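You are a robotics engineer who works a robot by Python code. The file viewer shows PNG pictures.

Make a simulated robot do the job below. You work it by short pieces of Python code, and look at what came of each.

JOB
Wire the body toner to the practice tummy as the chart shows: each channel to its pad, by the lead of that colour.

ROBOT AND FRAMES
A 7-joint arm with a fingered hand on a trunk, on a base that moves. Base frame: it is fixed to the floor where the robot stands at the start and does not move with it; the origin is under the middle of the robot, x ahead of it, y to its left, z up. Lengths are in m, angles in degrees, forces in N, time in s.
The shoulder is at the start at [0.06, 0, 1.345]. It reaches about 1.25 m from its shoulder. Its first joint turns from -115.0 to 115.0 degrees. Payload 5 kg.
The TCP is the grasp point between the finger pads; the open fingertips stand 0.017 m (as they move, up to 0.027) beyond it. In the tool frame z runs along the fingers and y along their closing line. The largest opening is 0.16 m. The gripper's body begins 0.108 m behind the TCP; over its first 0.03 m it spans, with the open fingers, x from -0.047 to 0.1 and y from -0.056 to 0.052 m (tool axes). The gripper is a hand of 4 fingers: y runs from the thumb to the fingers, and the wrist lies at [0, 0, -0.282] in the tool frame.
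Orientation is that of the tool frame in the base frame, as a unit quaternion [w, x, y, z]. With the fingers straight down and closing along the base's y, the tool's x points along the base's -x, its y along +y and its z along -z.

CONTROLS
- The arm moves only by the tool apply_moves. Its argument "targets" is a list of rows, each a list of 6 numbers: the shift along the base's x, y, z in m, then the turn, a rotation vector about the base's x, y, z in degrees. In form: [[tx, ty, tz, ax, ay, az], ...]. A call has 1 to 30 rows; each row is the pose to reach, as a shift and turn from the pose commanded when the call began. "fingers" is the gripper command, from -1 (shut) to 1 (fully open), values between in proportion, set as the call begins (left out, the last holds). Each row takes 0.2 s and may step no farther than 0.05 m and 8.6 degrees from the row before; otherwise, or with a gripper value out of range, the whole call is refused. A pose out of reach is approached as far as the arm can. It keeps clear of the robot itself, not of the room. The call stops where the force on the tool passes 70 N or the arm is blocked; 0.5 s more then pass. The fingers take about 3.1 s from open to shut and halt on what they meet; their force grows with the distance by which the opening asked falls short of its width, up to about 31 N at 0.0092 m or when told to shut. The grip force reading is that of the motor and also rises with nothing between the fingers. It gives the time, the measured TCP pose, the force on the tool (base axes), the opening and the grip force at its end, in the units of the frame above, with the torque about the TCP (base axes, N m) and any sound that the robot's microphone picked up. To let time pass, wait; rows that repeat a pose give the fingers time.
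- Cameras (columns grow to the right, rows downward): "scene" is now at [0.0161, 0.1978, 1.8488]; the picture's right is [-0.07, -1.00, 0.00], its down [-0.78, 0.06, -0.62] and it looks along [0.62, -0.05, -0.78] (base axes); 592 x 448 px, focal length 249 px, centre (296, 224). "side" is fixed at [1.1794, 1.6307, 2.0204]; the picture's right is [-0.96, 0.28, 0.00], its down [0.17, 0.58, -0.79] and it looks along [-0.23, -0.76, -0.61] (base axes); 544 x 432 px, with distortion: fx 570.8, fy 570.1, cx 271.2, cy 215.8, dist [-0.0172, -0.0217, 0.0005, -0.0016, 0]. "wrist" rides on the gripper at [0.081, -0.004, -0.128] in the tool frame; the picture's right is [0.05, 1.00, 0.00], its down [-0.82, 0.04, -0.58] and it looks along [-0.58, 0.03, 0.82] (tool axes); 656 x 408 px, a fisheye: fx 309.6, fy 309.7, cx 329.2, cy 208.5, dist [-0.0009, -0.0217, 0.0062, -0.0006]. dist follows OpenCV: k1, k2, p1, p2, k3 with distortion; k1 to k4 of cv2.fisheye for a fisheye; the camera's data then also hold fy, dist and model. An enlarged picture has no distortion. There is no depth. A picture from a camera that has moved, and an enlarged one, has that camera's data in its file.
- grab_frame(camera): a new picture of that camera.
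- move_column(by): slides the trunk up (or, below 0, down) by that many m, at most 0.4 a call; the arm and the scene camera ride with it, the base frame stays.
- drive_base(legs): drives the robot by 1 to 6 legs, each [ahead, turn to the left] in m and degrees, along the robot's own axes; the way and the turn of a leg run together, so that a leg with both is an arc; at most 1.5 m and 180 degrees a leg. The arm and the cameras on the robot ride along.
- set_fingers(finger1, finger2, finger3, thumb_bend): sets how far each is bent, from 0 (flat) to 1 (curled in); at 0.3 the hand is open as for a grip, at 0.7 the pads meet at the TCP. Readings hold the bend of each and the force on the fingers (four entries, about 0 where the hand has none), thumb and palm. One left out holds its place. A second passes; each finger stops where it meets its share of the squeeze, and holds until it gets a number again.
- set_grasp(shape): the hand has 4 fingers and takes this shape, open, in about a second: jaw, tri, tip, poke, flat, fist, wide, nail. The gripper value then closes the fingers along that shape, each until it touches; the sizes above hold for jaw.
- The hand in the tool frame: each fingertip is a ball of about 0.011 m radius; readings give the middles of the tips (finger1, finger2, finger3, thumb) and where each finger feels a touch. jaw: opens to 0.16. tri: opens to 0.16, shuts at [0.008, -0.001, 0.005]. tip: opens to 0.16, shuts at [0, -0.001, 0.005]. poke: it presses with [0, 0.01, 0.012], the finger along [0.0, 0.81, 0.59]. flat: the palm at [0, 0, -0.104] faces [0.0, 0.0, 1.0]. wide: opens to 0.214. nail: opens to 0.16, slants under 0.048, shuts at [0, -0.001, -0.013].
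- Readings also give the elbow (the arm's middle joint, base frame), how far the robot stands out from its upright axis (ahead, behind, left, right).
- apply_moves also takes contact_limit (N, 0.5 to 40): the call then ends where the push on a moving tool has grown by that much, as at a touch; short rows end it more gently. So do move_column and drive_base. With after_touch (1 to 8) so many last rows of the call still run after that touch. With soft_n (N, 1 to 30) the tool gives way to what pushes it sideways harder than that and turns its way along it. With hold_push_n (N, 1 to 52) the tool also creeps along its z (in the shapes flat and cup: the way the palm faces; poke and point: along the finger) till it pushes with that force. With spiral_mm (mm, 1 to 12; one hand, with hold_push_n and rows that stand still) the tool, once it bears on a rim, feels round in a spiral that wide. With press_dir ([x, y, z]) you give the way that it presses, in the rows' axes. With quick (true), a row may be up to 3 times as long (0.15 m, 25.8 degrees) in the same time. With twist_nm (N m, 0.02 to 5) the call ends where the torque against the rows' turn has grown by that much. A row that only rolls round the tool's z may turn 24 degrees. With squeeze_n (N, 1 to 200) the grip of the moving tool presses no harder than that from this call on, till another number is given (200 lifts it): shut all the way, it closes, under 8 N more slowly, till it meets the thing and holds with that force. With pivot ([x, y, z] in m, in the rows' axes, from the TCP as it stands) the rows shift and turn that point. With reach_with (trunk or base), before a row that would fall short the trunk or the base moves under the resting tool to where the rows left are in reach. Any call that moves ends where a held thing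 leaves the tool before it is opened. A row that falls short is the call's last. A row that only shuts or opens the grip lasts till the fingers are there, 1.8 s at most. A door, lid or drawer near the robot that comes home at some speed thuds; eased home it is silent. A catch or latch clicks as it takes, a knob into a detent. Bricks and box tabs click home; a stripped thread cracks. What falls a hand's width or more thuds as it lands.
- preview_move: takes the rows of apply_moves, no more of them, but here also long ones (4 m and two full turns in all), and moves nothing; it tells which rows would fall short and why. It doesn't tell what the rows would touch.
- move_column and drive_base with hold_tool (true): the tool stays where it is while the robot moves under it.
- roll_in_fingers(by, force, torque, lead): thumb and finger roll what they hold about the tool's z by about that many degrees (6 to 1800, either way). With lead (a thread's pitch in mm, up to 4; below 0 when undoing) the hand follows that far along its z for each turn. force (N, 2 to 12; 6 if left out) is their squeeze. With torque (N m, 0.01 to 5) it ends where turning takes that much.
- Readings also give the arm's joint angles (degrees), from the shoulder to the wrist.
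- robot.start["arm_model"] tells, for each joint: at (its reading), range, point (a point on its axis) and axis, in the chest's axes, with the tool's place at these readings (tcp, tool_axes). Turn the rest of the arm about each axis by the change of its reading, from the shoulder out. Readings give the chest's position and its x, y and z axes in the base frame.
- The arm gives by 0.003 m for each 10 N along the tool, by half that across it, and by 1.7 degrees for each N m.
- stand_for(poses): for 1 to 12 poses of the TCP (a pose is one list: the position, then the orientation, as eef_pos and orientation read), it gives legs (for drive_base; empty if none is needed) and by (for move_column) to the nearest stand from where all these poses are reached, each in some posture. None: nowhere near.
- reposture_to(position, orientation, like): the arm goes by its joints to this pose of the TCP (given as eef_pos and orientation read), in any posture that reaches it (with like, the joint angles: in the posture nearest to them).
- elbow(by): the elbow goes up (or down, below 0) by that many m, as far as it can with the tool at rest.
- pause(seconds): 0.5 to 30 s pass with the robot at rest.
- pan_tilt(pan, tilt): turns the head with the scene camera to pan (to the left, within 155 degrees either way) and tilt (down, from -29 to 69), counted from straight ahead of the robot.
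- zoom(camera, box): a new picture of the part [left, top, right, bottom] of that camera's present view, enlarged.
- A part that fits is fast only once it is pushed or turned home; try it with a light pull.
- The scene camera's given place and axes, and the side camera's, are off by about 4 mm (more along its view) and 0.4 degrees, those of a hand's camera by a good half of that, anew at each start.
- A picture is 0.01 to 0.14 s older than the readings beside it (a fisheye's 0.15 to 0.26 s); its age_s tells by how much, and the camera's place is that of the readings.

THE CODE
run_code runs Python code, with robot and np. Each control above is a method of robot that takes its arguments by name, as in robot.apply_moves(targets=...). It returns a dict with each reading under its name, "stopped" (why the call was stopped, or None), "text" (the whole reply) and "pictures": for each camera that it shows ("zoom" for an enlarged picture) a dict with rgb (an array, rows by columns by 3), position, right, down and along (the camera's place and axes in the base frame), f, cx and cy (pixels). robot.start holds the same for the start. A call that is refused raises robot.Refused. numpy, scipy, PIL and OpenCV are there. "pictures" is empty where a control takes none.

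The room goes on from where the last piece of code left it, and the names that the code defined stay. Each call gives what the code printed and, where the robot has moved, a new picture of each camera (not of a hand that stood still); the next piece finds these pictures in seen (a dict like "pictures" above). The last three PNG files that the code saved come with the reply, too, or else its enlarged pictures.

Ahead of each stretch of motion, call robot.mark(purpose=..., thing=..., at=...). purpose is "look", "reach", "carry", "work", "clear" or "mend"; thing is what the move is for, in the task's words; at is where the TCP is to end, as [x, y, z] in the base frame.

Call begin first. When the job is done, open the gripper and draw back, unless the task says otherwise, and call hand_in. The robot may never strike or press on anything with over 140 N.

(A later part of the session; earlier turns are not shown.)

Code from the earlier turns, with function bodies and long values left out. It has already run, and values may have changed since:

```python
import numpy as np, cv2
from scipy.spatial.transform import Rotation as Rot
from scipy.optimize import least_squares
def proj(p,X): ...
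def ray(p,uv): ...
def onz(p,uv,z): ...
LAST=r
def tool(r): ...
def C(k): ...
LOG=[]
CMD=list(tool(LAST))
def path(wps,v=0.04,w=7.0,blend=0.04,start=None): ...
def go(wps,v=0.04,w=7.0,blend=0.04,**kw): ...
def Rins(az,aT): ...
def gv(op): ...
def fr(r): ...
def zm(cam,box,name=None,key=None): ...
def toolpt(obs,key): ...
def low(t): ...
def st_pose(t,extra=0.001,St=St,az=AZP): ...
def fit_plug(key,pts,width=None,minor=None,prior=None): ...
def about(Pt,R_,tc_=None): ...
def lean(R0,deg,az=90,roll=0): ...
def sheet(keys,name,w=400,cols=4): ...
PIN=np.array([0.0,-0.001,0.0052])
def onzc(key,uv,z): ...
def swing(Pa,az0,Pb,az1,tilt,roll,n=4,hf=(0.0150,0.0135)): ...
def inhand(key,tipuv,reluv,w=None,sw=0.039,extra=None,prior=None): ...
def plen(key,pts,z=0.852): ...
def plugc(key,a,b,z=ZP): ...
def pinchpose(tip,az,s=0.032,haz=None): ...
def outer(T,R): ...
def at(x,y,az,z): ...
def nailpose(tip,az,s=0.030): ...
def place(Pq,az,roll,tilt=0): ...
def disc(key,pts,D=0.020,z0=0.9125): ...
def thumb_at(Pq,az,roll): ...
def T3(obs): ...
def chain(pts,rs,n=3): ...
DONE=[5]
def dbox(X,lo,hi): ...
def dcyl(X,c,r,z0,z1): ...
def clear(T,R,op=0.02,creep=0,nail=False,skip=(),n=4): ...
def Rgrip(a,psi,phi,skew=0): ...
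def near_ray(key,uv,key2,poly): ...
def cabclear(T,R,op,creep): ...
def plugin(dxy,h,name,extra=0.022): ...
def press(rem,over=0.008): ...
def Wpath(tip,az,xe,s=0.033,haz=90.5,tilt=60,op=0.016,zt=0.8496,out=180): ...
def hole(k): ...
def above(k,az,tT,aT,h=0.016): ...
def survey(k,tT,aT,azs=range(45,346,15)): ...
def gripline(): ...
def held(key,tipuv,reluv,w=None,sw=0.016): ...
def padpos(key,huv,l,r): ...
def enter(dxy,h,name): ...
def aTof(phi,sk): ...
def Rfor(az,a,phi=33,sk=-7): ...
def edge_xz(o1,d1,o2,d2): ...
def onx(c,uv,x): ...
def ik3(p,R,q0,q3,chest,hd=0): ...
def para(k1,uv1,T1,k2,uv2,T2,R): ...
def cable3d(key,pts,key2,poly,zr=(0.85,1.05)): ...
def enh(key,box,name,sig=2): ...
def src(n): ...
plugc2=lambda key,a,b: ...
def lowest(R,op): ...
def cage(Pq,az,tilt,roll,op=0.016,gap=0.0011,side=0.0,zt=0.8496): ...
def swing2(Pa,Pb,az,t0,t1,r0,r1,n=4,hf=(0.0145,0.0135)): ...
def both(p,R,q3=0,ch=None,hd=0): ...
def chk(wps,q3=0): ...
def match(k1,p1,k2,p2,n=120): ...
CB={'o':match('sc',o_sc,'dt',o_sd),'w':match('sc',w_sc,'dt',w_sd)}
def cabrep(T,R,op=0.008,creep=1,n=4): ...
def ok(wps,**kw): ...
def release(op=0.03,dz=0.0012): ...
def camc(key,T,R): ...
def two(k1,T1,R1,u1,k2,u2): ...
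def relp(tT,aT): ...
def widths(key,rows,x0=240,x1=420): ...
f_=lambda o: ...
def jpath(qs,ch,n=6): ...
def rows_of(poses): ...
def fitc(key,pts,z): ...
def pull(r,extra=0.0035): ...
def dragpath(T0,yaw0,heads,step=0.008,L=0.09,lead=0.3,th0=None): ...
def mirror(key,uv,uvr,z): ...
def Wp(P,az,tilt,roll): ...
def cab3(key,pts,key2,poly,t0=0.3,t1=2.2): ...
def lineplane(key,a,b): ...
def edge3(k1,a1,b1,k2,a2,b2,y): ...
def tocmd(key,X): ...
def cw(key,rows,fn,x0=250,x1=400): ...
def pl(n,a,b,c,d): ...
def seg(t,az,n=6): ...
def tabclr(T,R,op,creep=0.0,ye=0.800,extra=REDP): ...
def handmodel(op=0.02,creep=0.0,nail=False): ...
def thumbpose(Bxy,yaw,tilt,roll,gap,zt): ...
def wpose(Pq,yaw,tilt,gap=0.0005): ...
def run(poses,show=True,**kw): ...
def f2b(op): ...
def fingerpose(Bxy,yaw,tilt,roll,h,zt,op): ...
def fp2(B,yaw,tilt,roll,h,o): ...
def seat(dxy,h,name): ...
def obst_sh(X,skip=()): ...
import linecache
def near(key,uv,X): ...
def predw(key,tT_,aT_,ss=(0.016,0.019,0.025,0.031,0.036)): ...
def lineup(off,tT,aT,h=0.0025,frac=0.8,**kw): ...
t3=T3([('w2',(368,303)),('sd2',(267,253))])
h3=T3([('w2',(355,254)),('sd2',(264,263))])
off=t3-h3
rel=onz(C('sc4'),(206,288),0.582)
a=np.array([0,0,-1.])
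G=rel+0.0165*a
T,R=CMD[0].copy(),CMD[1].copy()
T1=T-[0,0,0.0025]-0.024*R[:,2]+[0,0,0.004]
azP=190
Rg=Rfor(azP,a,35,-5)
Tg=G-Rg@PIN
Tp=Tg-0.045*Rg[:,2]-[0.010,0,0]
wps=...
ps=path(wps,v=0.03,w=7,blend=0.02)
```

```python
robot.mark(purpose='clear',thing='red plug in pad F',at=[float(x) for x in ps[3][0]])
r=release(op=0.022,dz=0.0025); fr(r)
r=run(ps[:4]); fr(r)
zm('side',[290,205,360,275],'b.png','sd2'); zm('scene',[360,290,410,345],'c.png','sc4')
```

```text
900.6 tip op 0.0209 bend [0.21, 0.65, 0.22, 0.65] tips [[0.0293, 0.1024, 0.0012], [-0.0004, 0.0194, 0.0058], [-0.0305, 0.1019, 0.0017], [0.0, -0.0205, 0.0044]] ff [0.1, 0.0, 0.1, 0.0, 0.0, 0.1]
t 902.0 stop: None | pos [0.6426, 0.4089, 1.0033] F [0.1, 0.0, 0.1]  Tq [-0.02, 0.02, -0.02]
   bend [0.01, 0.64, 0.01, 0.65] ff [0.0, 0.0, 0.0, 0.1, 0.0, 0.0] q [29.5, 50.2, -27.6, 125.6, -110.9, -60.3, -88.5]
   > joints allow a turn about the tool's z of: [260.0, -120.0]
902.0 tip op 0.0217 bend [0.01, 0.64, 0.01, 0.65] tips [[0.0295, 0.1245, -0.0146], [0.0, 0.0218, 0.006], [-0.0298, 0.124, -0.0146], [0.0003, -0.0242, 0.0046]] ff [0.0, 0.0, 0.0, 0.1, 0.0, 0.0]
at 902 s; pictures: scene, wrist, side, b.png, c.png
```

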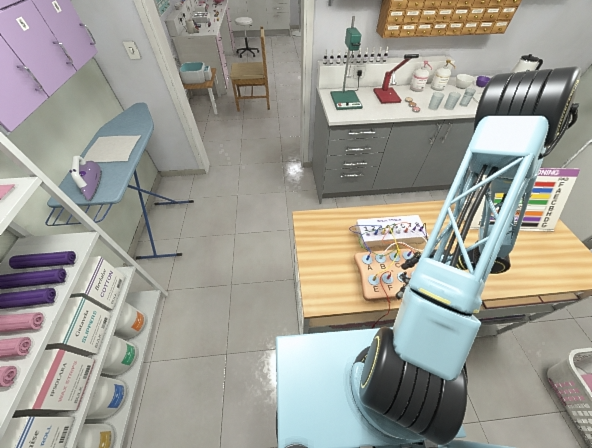

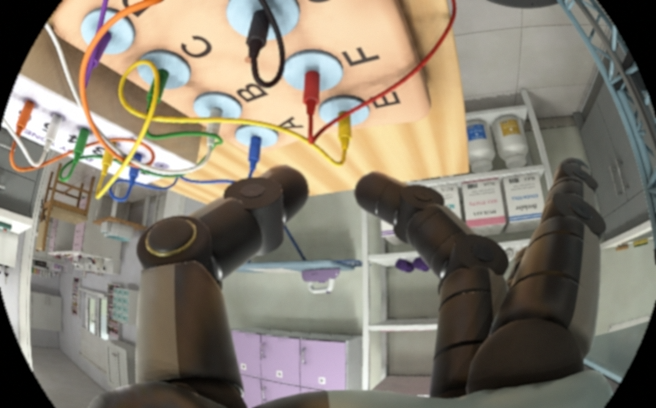

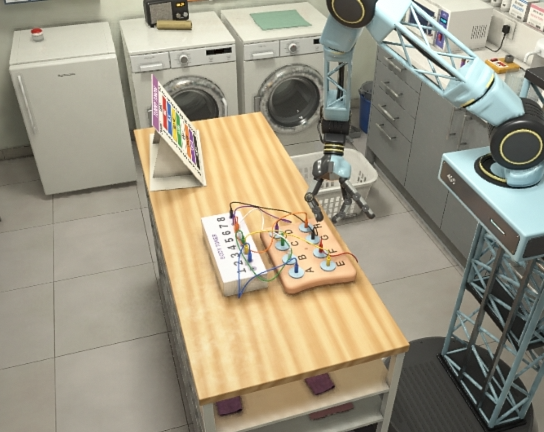

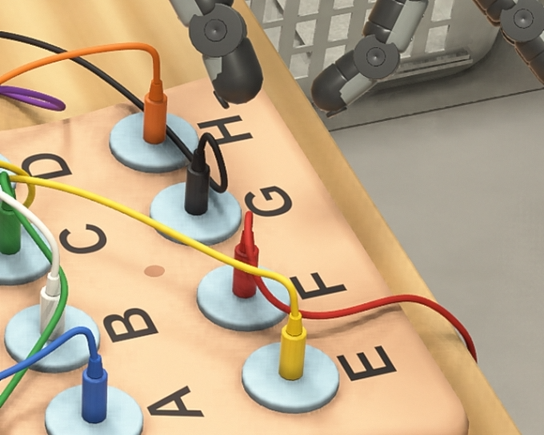

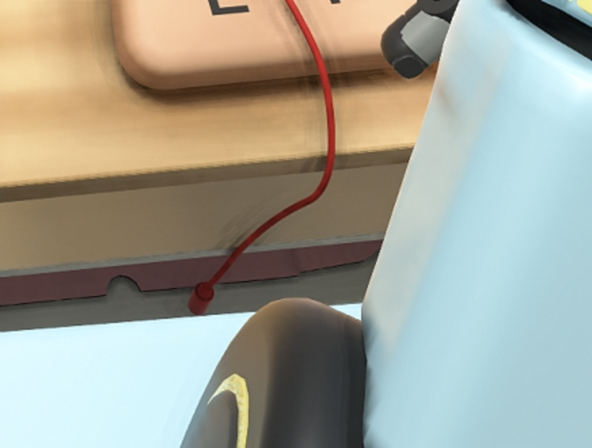

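```python
Tp2=Tp+[-0.006,0.002,0.004]
w2=wps[2:-1]+[(Tp2,Rg)]
if ok(w2+[(Tg,Rg)],v=0.03):
    robot.mark(purpose='reach',thing="red lead's free plug",at=[float(x) for x in Tg])
    r=go(w2,v=0.03,blend=0.025,fingers=gv(0.024)); print(r['elbow'])
    zm('wrist',[250,60,410,250],'a.png','w2')
```

```text
every row is in reach
t 906.3 stop: None | pos [0.5253, 0.4357, 0.6111] F [0.8, -0.5, 0.1]  Tq [-0.02, -0.02, 0.01]
   bend [0.01, 0.64, 0.01, 0.64] ff [0.1, 0.1, 0.0, 0.0, 0.0, 0.0] q [52.7, 97.9, -10.8, 114.2, -53.2, -60.2, -113.6]
   > joints allow a turn about the tool's z of: [190.0, -80.0]
[0.563, 0.2594, 1.246]
at 906 s; pictures: scene, wrist, side, a.png
```

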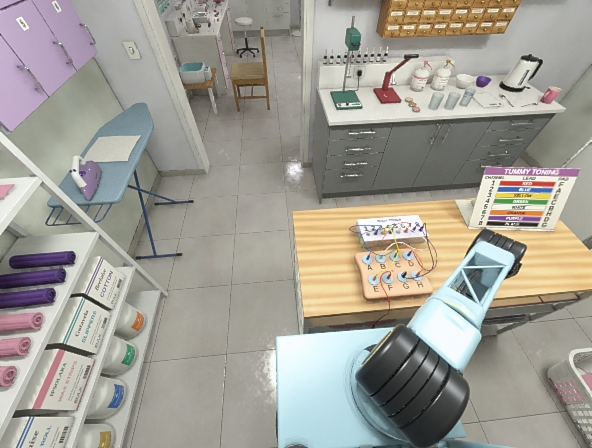

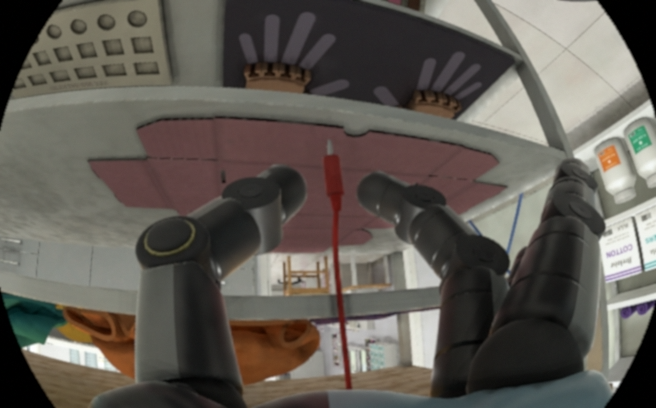

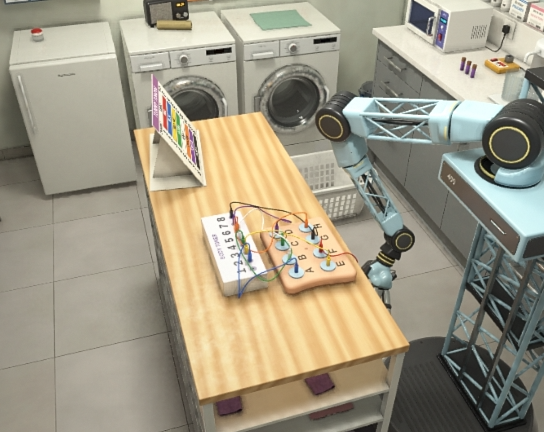

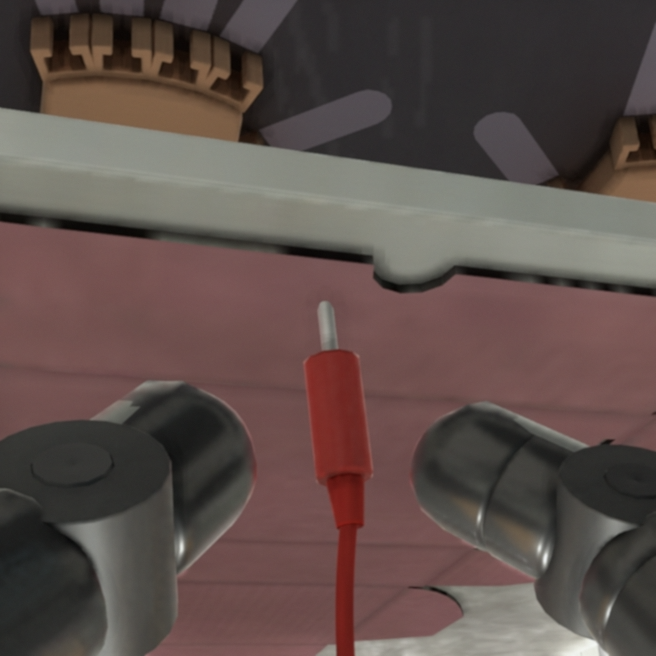

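```python
T,R=CMD[0].copy(),CMD[1].copy()
rel=T3([('w2',(350,525)),('sc4',(206,288))]); rc=tocmd('w2',rel); print('relief',rc)
cw('w2',[375,410,445,462],lambda L:(L[:,0]-L[:,1])/(L.sum(1)+1),270,410); widths('w2',[375,410,445,462],280,400)
for mn in (-0.3,-0.38,-0.46,-0.54):
    tT_,aT_=fit_plug('w2',{0:(325,302),0.050:(350,525)},width=(0.036,56.5),minor=mn); print(T+R@tT_,T+R@(tT_-0.05*aT_),R@aT_)
o,d=ray(C('w2'),(325,302)); ts=np.linspace(0.15,0.3,3000); X=o+ts[:,None]*d; L=np.linalg.norm(X-rel,axis=1); i=np.where(np.abs(L-0.05)<0.0002)[0]; print(L.min(),[ (tocmd('w2',X[j]),(X[j]-rel)/0.05) for j in (i[0],i[-1])] if len(i) else None)
zm('wrist',[310,125,355,215],'a.png','w4'); zm('scene',[365,305,400,335],'b.png','sc5')
```

```text
[0.5642 0.4504 0.6029] [0.0007 0.0007]
relief [0.5655 0.4506 0.6039]
375 306.0 358.8 52.8
410 309.8 363.0 53.2
445 313.2 367.3 54.1
462 314.8 369.6 54.8
375 [306.3 358.8] [11. 15.]
410 [310.1 363. ] [12. 14.]
445 [313.6 367.3] [11. 15.]
462 [315.  369.4] [11. 15.]
tip [-0.0015 -0.0011  0.0744] phi 45.3 skew -8.2 res [-0.  -0.3  0.   0.3 -0.8 -0.4]
[0.5684 0.4501 0.5506] [0.5763 0.4549 0.5997] [-0.1583 -0.0972 -0.9826]
tip [-0.001  -0.0011  0.073 ] phi 41.6 skew -7.9 res [ 0.   0.1 -0.  -0.1  0.3  0.2]
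[0.5672 0.4497 0.5515] [0.5721 0.4535 0.6011] [-0.098  -0.0764 -0.9923]
tip [-0.0004 -0.0011  0.0712] phi 38.4 skew -7.6 res [ 0.1  0.5 -0.1 -0.5  1.3  1.2]
[0.5658 0.4492 0.5526] [0.5681 0.4521 0.6025] [-0.046  -0.0583 -0.9972]
tip [ 0.0002 -0.0012  0.0693] phi 35.7 skew -7.4 res [ 0.1  0.9 -0.1 -0.9  2.3  2.4]
[0.5643 0.4487 0.5537] [0.5643 0.4509 0.6037] [-0.0018 -0.0428 -0.9991]
0.043738329139142385 [(array([0.524 , 0.4357, 0.58  ]), array([-0.8261, -0.3028, -0.4828])), (array([0.5636, 0.4485, 0.5538]), array([-0.032 , -0.0414, -1.0025]))]
at 906 s; pictures: a.png, b.png
```

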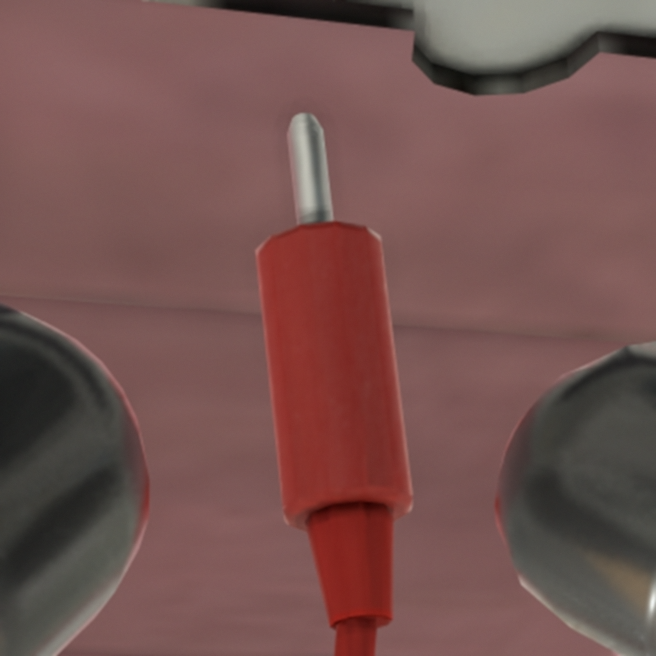

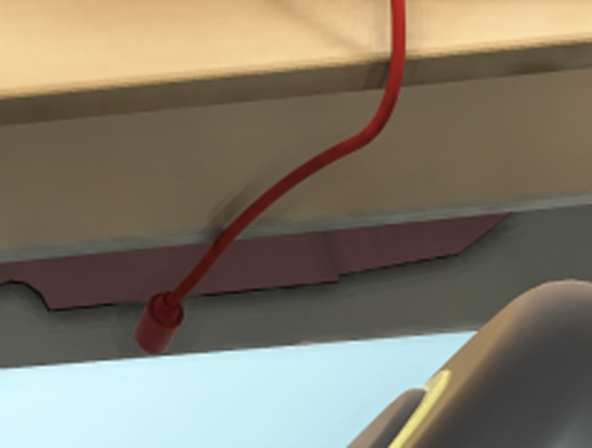

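```python
widths('w4',[280,340,400,460],230,440)
cs,cwr=C('sc5'),C('w4')
def f(x,full=False):
    a=np.array([x[3],x[4],-1.]); a/=np.linalg.norm(a); t_=x[:3]
    def wd(s):
        X=t_-s*a; y=np.cross(a,X-cwr['position']); y/=np.linalg.norm(y); return np.linalg.norm(proj(cwr,X+0.00592*y)[0]-proj(cwr,X-0.00592*y)[0])
    res=[(proj(cwr,t_)[0]-(304,113))/2.5,(proj(cwr,t_-0.05*a)[0]-(362,620))/3,[(wd(0.035)/130.5-1)/0.015],
         (proj(cs,t_-0.04*a)[0]-(166,311))/4.0,((proj(cs,t_-0.014*a)[0]-proj(cs,t_-0.04*a)[0])-(-13,27))/1.5]
    if full: print(np.round(np.concatenate(res),1),a)
    return np.concatenate(res)
s=least_squares(f,[0.565,0.449,0.553,0,0],x_scale=[1e-3]*3+[.02,.02]); f(s.x,True); print(s.x,tocmd('w4',s.x[:3]))
```

```text
280 [261.3 382.7] [11. 14.]
340 [267.4 389.7] [10. 15.]
400 [273.6 397.1] [10. 14.]
460 [279.8 404.6] [11. 14.]
[-0.1 -0.2 -0.3  0.3  0.5 -1.8  0.9 -0.  -0.3] [-0.0478 -0.061  -0.997 ]
[ 0.5622  0.4483  0.5528 -0.048  -0.0612] [0.5633 0.4484 0.5538]
at 906 s; pictures: none, as the robot has not moved
```

```python
tipm=np.array([0.5650,0.4490,0.5530]); am=np.array([-0.045,-0.058,-0.997]); am/=np.linalg.norm(am)
for az_ in (184,187,190):
    R_=Rfor(az_,am,35,-5); T_=tipm-0.0332*am-R_@PIN; print(az_,T_,clear(T_,R_,0.024,n=3),clear(T_,R_,0.009,creep=1,n=3))
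Rg=Rfor(187,am,35,-5); Tg=tipm-0.0332*am-Rg@PIN
w=[(Tg-0.02*Rg[:,2],Rg),(Tg,Rg)]
if clear(Tg,Rg,0.024,n=1)[0][0]>8 and ok(w):
    robot.mark(purpose='reach',thing="red lead's free plug",at=[float(x) for x in Tg])
    r=go(w,v=0.012,blend=0.01,contact_limit=4)
    zm('wrist',[260,90,400,250],'a.png','w3'); widths('w3',[305,360,430],260,400)
```

```text
184 [0.5637 0.4514 0.5906] [(1.8, 'f3', 'shelf1'), (9.8, 'th', 'shelf1'), (26.0, 'f2', 'shelf1')] [(-1.4, 'f3', 'shelf1'), (9.9, 'th', 'shelf1'), (25.9, 'f2', 'shelf1')]
187 [0.5636 0.4513 0.5906] [(6.5, 'f3', 'shelf1'), (7.0, 'th', 'shelf1'), (27.9, 'f2', 'shelf1')] [(2.1, 'f3', 'shelf1'), (7.1, 'th', 'shelf1'), (27.6, 'f2', 'shelf1')]
190 [0.5636 0.4511 0.5906] [(4.2, 'th', 'shelf1'), (11.2, 'f3', 'shelf1'), (29.4, 'f2', 'shelf1')] [(4.4, 'th', 'shelf1'), (5.7, 'f3', 'shelf1'), (28.9, 'f2', 'shelf1')]
at 906 s; pictures: none, as the robot has not moved
```

```python
for phi in (38,41,44):
    for az_ in (187,190):
        R_=Rfor(az_,am,phi,-5); T_=tipm-0.0332*am-R_@PIN; print(phi,az_,clear(T_,R_,0.024,n=2),clear(T_,R_,0.009,creep=1,n=2))
    aT_=aTof(phi,-5); tT_=PIN+0.0332*aT_
    for az_ in (80,90,100,110,120):
        p,R_=above(1,az_,tT_,aT_,-0.014); print('   s1',az_,clear(p,R_,0.008,creep=1,n=4))
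print([onzc('w2',uv,0.655) for uv in ((0,655),)]); 
zm('wrist',[230,260,430,330],'a.png','w5')
```

```text
38 187 [(9.5, 'f3', 'shelf1'), (10.0, 'th', 'shelf1')] [(5.5, 'f3', 'shelf1'), (10.1, 'th', 'shelf1')]
38 190 [(7.2, 'th', 'shelf1'), (14.3, 'f3', 'shelf1')] [(7.4, 'th', 'shelf1'), (9.1, 'f3', 'shelf1')]
   s1 80 [(-3.0, 'f1', 'toner'), (2.1, 'th', 'toner'), (7.4, 'f2', 'toner'), (20.1, 'f2', 'plug2')]
   s1 90 [(-3.2, 'f1', 'toner'), (2.1, 'th', 'toner'), (7.4, 'f2', 'toner'), (20.6, 'th', 'plug2')]
   s1 100 [(2.1, 'th', 'toner'), (6.1, 'f1', 'toner'), (7.4, 'f2', 'toner'), (16.8, 'th', 'plug2')]
   s1 110 [(2.1, 'th', 'toner'), (7.4, 'f2', 'toner'), (13.3, 'th', 'plug2'), (19.6, 'f1', 'toner')]
   s1 120 [(2.1, 'th', 'toner'), (7.4, 'f2', 'toner'), (10.4, 'th', 'plug2'), (29.2, 'f2', 'plug2')]
41 187 [(12.7, 'f3', 'shelf1'), (13.0, 'th', 'shelf1')] [(8.7, 'f3', 'shelf1'), (13.1, 'th', 'shelf1')]
41 190 [(10.2, 'th', 'shelf1'), (17.6, 'f3', 'shelf1')] [(10.3, 'th', 'shelf1'), (11.7, 'f3', 'shelf1')]
   s1 80 [(-4.2, 'f1', 'toner'), (2.3, 'th', 'toner'), (7.6, 'f2', 'toner'), (20.2, 'f2', 'plug2')]
   s1 90 [(-4.4, 'f1', 'toner'), (2.3, 'th', 'toner'), (7.6, 'f2', 'toner'), (20.2, 'th', 'plug2')]
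   s1 100 [(2.3, 'th', 'toner'), (5.3, 'f1', 'toner'), (7.6, 'f2', 'toner'), (16.4, 'th', 'plug2')]
   s1 110 [(2.3, 'th', 'toner'), (7.6, 'f2', 'toner'), (12.8, 'th', 'plug2'), (19.0, 'f1', 'toner')]
   s1 120 [(2.3, 'th', 'toner'), (7.6, 'f2', 'toner'), (9.9, 'th', 'plug2'), (29.2, 'f2', 'plug2')]
44 187 [(15.9, 'f3', 'shelf1'), (15.9, 'th', 'shelf1')] [(11.1, 'f3', 'shelf1'), (16.0, 'th', 'shelf1')]
44 190 [(13.1, 'th', 'shelf1'), (20.5, 'f3', 'shelf1')] [(13.3, 'th', 'shelf1'), (14.3, 'f3', 'shelf1')]
   s1 80 [(-5.3, 'f1', 'toner'), (2.5, 'th', 'toner'), (7.9, 'f2', 'toner'), (20.3, 'f2', 'plug2')]
   s1 90 [(-5.5, 'f1', 'toner'), (2.5, 'th', 'toner'), (7.9, 'f2', 'toner'), (19.8, 'th', 'plug2')]
   s1 100 [(2.5, 'th', 'toner'), (4.6, 'f1', 'toner'), (7.9, 'f2', 'toner'), (15.9, 'th', 'plug2')]
   s1 110 [(2.5, 'th', 'toner'), (7.9, 'f2', 'toner'), (12.4, 'th', 'plug2'), (18.5, 'f1', 'toner')]
   s1 120 [(2.5, 'th', 'toner'), (7.9, 'f2', 'toner'), (9.5, 'th', 'plug2'), (29.3, 'f2', 'plug2')]
[array([0.4489, 0.3908, 0.655 ])]
at 906 s; pictures: a.png
```

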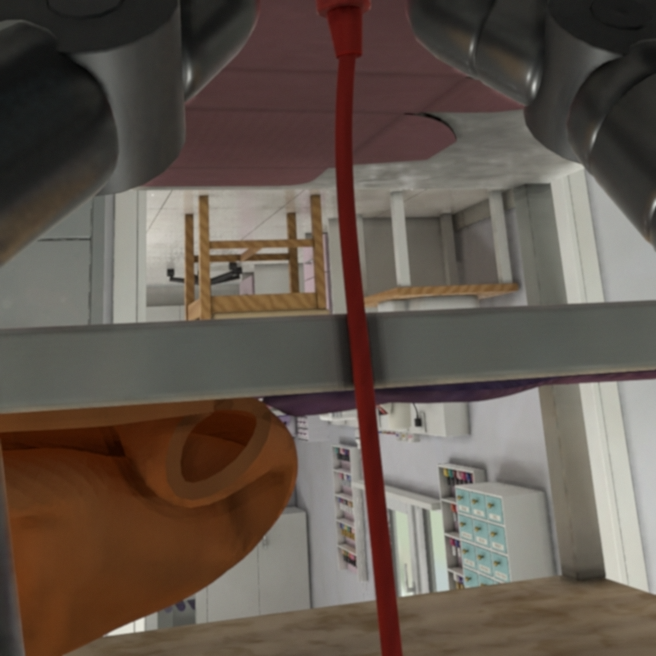

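```python
Rg=Rfor(188.5,am,41,-5); Tg=tipm-0.0332*am-Rg@PIN
w=[(Tg-0.02*Rg[:,2],Rg),(Tg,Rg)]
print(min(clear(p,R_,0.024,n=1)[0] for p,R_ in path(w,v=0.012,blend=0.01)))
if ok(w):
    robot.mark(purpose='reach',thing="red lead's free plug",at=[float(x) for x in Tg])
    r=go(w,v=0.012,blend=0.01,contact_limit=4); print(r['elbow'])
    zm('wrist',[260,90,400,250],'a.png','w3'); widths('w3',[305,360,430],260,400)
```

```text
(11.6, 'th', 'shelf1')
every row is in reach
t 908.5 stop: None | pos [0.5631, 0.4515, 0.5895] F [-0.6, -0.1, -0.4]  Tq [0.01, 0.02, -0.02]
   bend [0.01, 0.64, 0.01, 0.64] ff [0.1, 0.0, 0.0, 0.1, 0.1, 0.1] q [51.0, 100.7, -7.6, 111.6, -48.3, -62.2, -116.3]
   > joints allow a turn about the tool's z of: [170.0, -80.0]
[0.5694, 0.2774, 1.2176]
305 [263.1 347.9] [12. 12.]
360 [265.2 351.4] [13. 13.]
430 [267.6 357.4] [15. 14.]
at 909 s; pictures: scene, wrist, side, a.png
```

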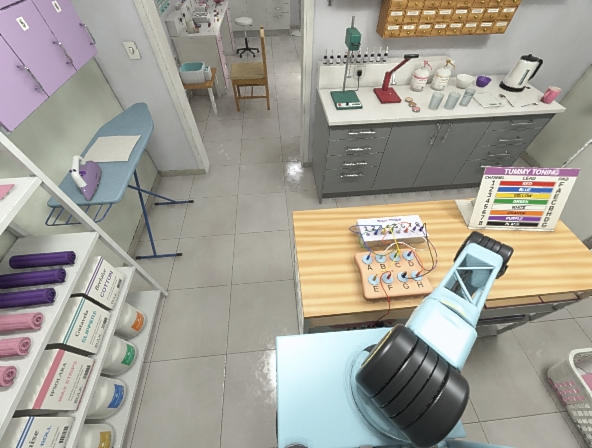

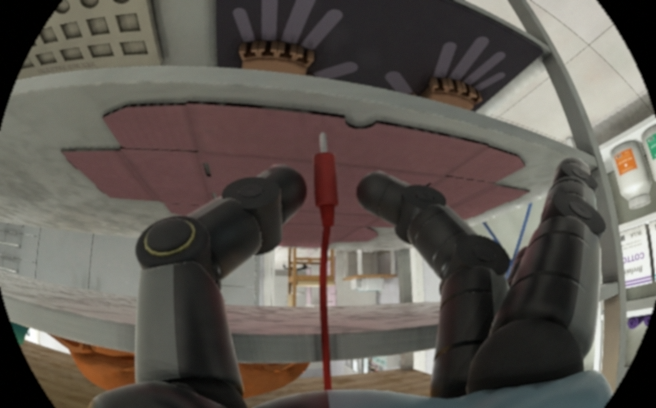

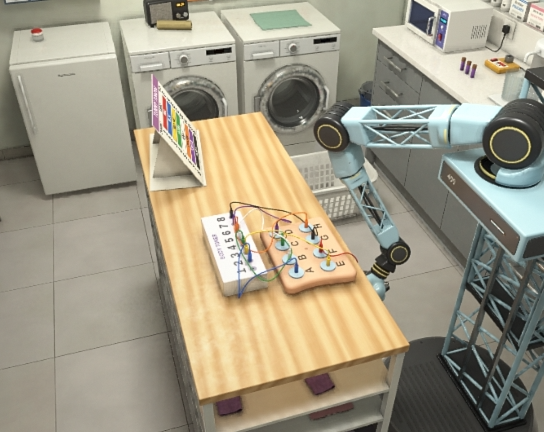

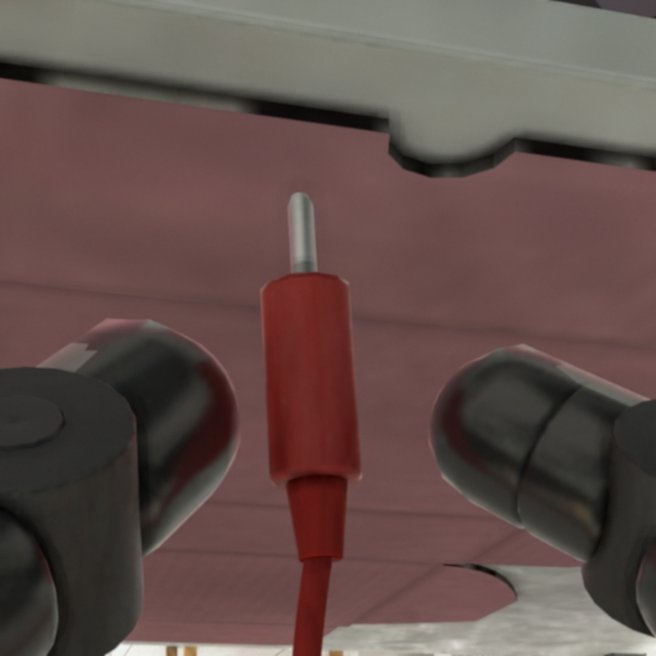

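```python
T,R=CMD[0].copy(),CMD[1].copy()
t3=T3([('w3',(301,193)),('w2',(325,302))]); r3=T3([('w3',(322,558)),('w2',(350,525))]); a3=(t3-r3)/np.linalg.norm(t3-r3)
print(np.linalg.norm(t3-r3)); relp(R.T@(tocmd('w3',t3)-T),R.T@a3)
T2=T-0.0027*R[:,1]+0.0006*R[:,2]
r=run([(0.5*(T+T2),R),(T2,R)],show=False)
r=run([(T2,R)]*3,fingers=-1,squeeze_n=22); fr(r)
zm('wrist',[260,90,400,250],'a.png','w3'); widths('w3',[305,340],260,400)
zm('side',[205,195,365,305],'b.png','sd1'); zm('scene',[345,205,445,305],'c.png','sc1')
```

```text
[0.5432 0.4421 0.5658] [0.0003 0.0003]
[0.5509 0.4464 0.6072] [0.0002 0.0002]
0.042397064961880816
phi 49.3 skew -5.7 s 23.5 y -2.2 n 21.0
t 911.1 stop: None | pos [0.5639, 0.4488, 0.5909] F [0.4, 0.6, 0.0] [-0.11, 0.02, 0.0] Tq [0.0, -0.05, -0.01]
   bend [0.19, 0.69, 0.18, 0.69] ff [0.0, 18.6, 0.1, 0.0, 18.8, 0.1] q [50.9, 100.6, -7.6, 111.5, -48.4, -62.0, -116.1]
   > touch: [-, [0.0017, 0.0072, 0.0029], -, [0.0028, -0.0036, 0.0015]]
   > joints allow a turn about the tool's z of: [170.0, -80.0]
911.1 tip op 0.0054 bend [0.19, 0.69, 0.18, 0.69] tips [[0.0302, 0.1051, 0.0007], [-0.0001, 0.0128, 0.0061], [-0.0302, 0.1056, -0.0003], [0.0009, -0.0131, 0.0047]] ff [0.0, 18.6, 0.1, 0.0, 18.8, 0.1]
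305 [297.8 384.8] [11. 12.]
340 [298.1 386.9] [11. 13.]
at 911 s; pictures: scene, wrist, side, a.png, b.png, c.png
```

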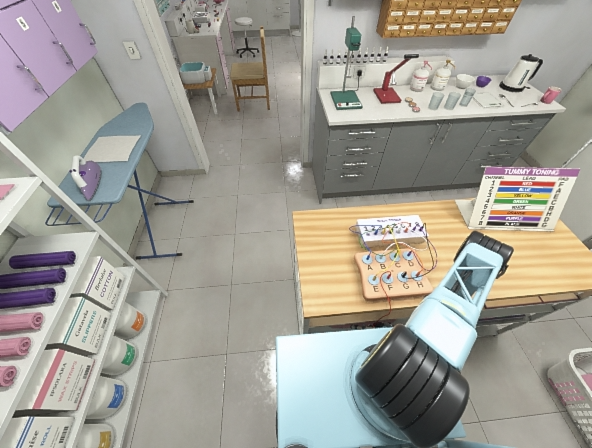

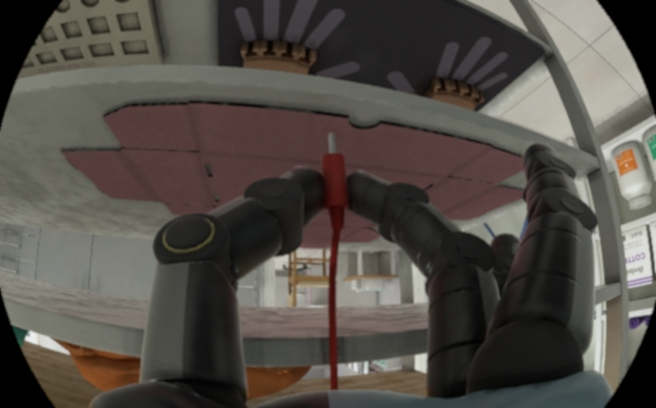

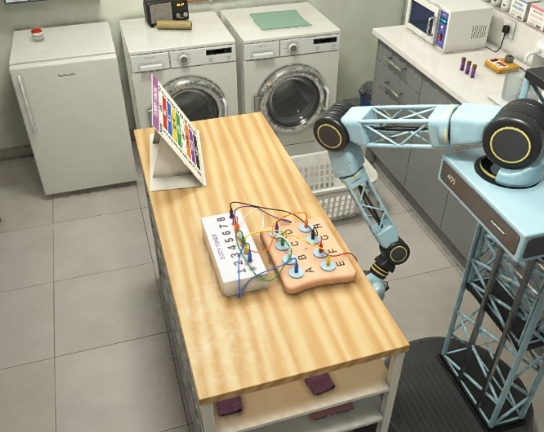

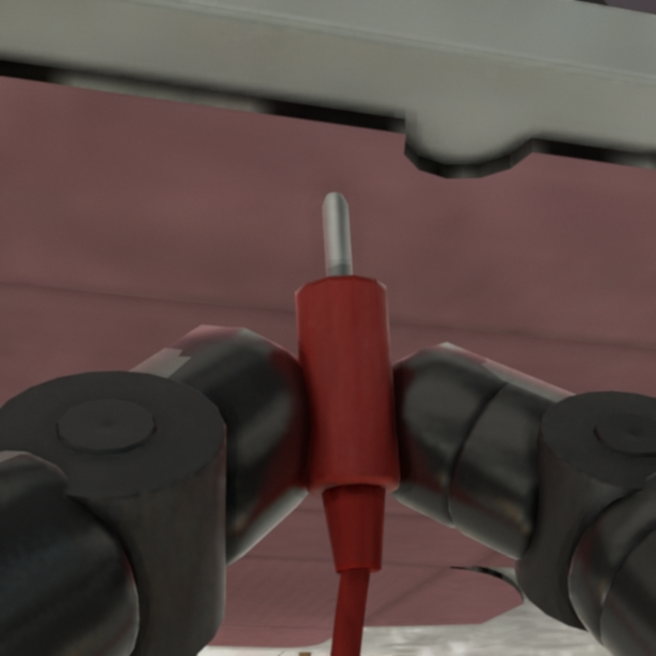

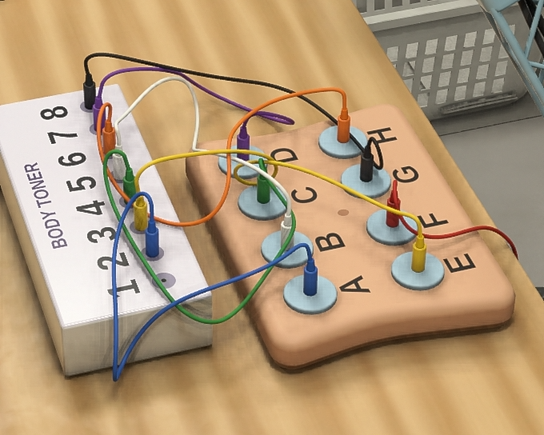

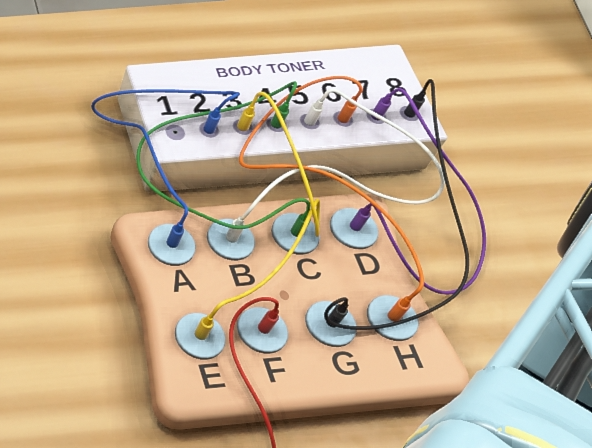

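```python
T,R=CMD[0].copy(),CMD[1].copy()
nT=np.array([np.cos(np.radians(41)),0,-np.sin(np.radians(41))])
T2=T+0.0034*(R@nT)
robot.mark(purpose='mend',thing="red lead's free plug: centre the pinch",at=[float(x) for x in T2])
r=run([(T,R),(T,R),(0.5*(T+T2),R),(T2,R),(T2,R)],fingers=gv(0.018),squeeze_n=200); fr(r)
zm('wrist',[260,90,400,250],'a.png','w3'); widths('w3',[305,360,430],260,400)
```

```text
t 913.1 stop: None | pos [0.5604, 0.4486, 0.5896] F [0.4, -0.7, -0.1]  Tq [0.01, 0.0, -0.02]
   bend [0.02, 0.66, 0.02, 0.65] ff [0.0, 0.0, 0.0, 0.0, 0.0, 0.0] q [51.6, 100.5, -7.6, 111.5, -48.8, -61.9, -116.4]
   > joints allow a turn about the tool's z of: [170.0, -80.0]
913.1 tip op 0.0197 bend [0.02, 0.66, 0.02, 0.65] tips [[0.0299, 0.1247, -0.0154], [-0.0006, 0.0197, 0.0065], [-0.0303, 0.1244, -0.0141], [-0.0003, -0.0219, 0.0037]] ff [0.0, 0.0, 0.0, 0.0, 0.0, 0.0]
305 [292.9 373.8] [ 7. 15.]
360 [293.  379.5] [16. 14.]
430 [262.1 297.2 386.7] [ 9. 15. 17.]
at 913 s; pictures: scene, wrist, side, a.png
```

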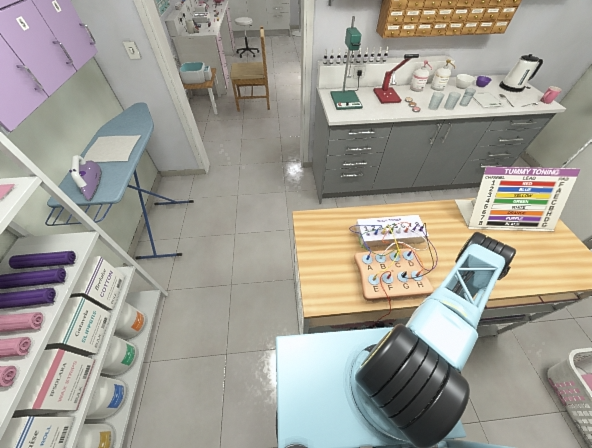

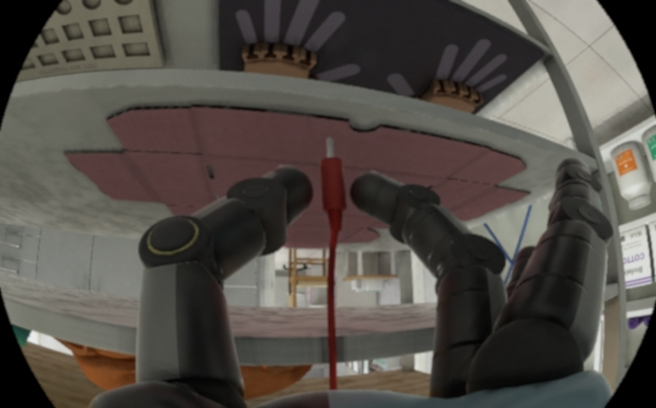

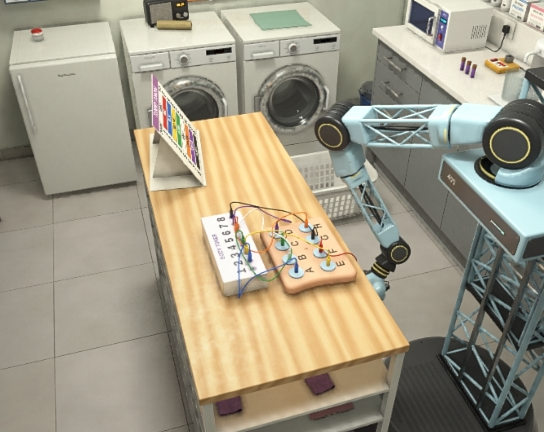

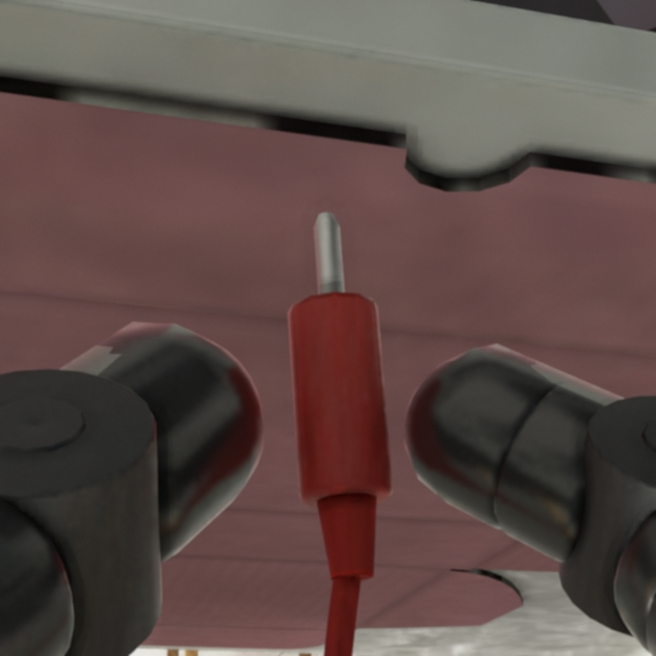

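```python
zm('wrist',[260,90,400,250],'a.png','w6'); widths('w6',[330,380,430,470],260,410)
zm('scene',[365,308,395,338],'b.png','sc5')
for l in LOG[-5:]:
    (Tm,Rm),_,_,(Tc_,Rc_),st=l; print(np.round(Tm,4),np.round(Tc_,4),np.round(np.degrees(Rot.from_matrix(Rc_@Rm.T).as_rotvec()),2))
print(LAST['text'])
```

```text
330 [291.1 376.6] [15. 18.]
380 [294.1 381.1] [17. 18.]
430 [262.  297.1 386.7 406.5] [ 9. 15. 18. 12.]
470 [299.6 389.9] [15. 19.]
clock: 913.1
eef_pos: [0.5604, 0.4486, 0.5896]
orientation: [0.32, -0.1, 0.94, 0.057]
wrist_force: [0.4, -0.7, -0.1]
torque: [0.01, 0.0, -0.02]
opening: 0.0197
finger_force: 0.0
shape: tip
bend: [0.02, 0.66, 0.02, 0.65]
finger forces: [0.0, 0.0, 0.0, 0.0, 0.0, 0.0]
fingertips: [[0.0299, 0.1247, -0.0154], [-0.0006, 0.0197, 0.0065], [-0.0303, 0.1244, -0.0141], [-0.0003, -0.0219, 0.0037]]
joint angles: [51.6, 100.5, -7.6, 111.5, -48.8, -61.9, -116.4]
elbow: [0.5658, 0.2724, 1.2212]
joints allow a turn about the tool's z of: [170.0, -80.0]
trunk travel left (down, up): [-0.711, 0.279]
robot x, y, heading: [0.2135, 0.661, -0.4]
stands out: [0.449, 0.31, 0.35, 0.476]
chest position: [0.2172, 0.6587, 1.3545]
chest axes: [[1.0, -0.0097, 0.0], [0.0097, 1.0, 0.0002], [0.0, -0.0002, 1.0]]
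head pan, tilt: [-4.3, 51.7]
at 913 s; pictures: a.png, b.png
```

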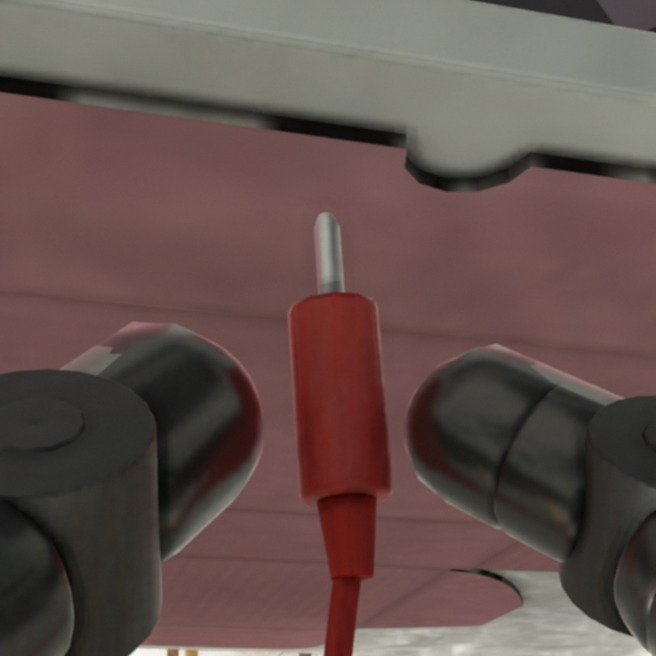

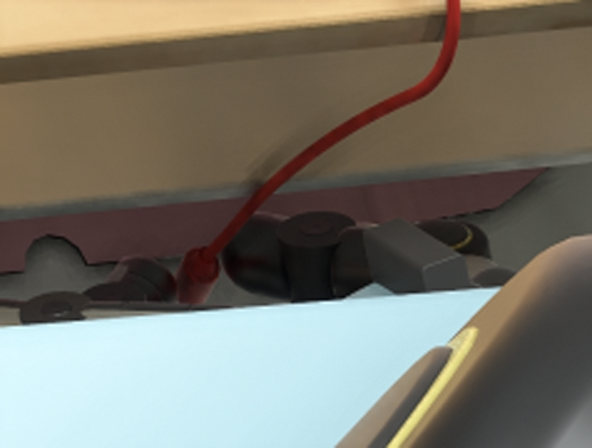

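```python
T,R=CMD[0].copy(),CMD[1].copy()
rel=T3([('w6',(352,576)),('sc5',(208,253))]); rc=tocmd('w6',rel); print('relief CMD',rc,'tool',R.T@(rc-T))
Tm,Rm=tool(LAST)
for nm,tp in (('f2',[-0.0006,0.0197,0.0065]),('th',[-0.0003,-0.0219,0.0037])): print(nm,proj(C('sc5'),Tm+Rm@np.array(tp)))
print('relief if on the grip line',proj(C('sc5'),Tm+Rm@(np.array([0,-0.001,0.005])-0.0195*aTof(41,-5))))
d=R.T@(rc-T)-PIN; print('n',d@nT,'along',d@aTof(41,-5))
zm('scene',[370,320,386,332],'b.png','sc6')
```

```text
[0.5648 0.451  0.6057] [0.0012 0.0012]
relief CMD [0.5654 0.4501 0.6067] tool [-0.0142  0.002  -0.0102]
f2 [[140.2319 292.7445]]
th [[256.5313 257.9541]]
relief if on the grip line [[209.2338 256.8095]]
n -0.0005536153294831817 along -0.02113502484464755
at 913 s; pictures: b.png
```

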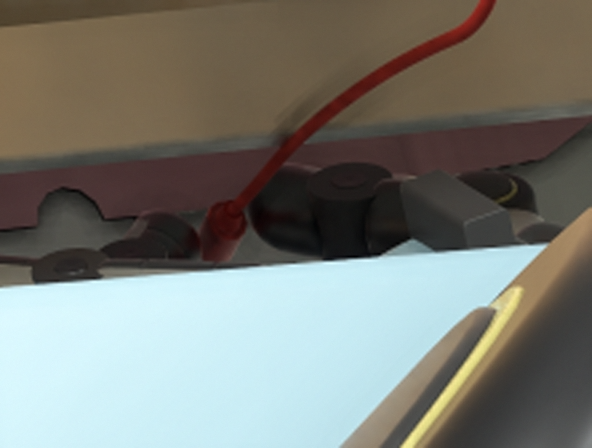

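```python
T2=T+0.0006*(R@nT)-0.0032*(R@aTof(41,-5))+0.0006*R[:,1]
print(clear(T2,R,0.009,creep=1,n=2))
r=run([(0.5*(T+T2),R),(T2,R)],show=False)
r=run([(T2,R)]*3,fingers=-1,squeeze_n=22); fr(r)
zm('wrist',[260,90,400,250],'a.png','w3'); widths('w3',[305,340],260,400)
```

```text
[(10.9, 'f3', 'shelf1'), (12.6, 'th', 'shelf1')]
t 915.5 stop: None | pos [0.5599, 0.4478, 0.5927] F [0.0, 0.2, 0.0] [-0.09, -0.16, 0.01] Tq [0.02, 0.0, 0.01]
   bend [0.14, 0.69, 0.14, 0.68] ff [0.0, 19.8, 0.1, 0.0, 19.8, 0.0] q [51.6, 100.2, -7.7, 112.0, -48.9, -62.1, -116.5]
   > touch: [-, [-0.0002, 0.0056, 0.0054], -, [0.0001, -0.0068, 0.005]]
   > joints allow a turn about the tool's z of: [170.0, -80.0]
915.5 tip op 0.0083 bend [0.14, 0.69, 0.14, 0.68] tips [[0.0298, 0.111, -0.0039], [-0.0002, 0.0131, 0.0064], [-0.0298, 0.1109, -0.004], [0.0, -0.0162, 0.0032]] ff [0.0, 19.8, 0.1, 0.0, 19.8, 0.0]
305 [280.3 364.3] [16. 18.]
340 [281.3 366.4] [16. 18.]
at 916 s; pictures: scene, wrist, side, a.png
```

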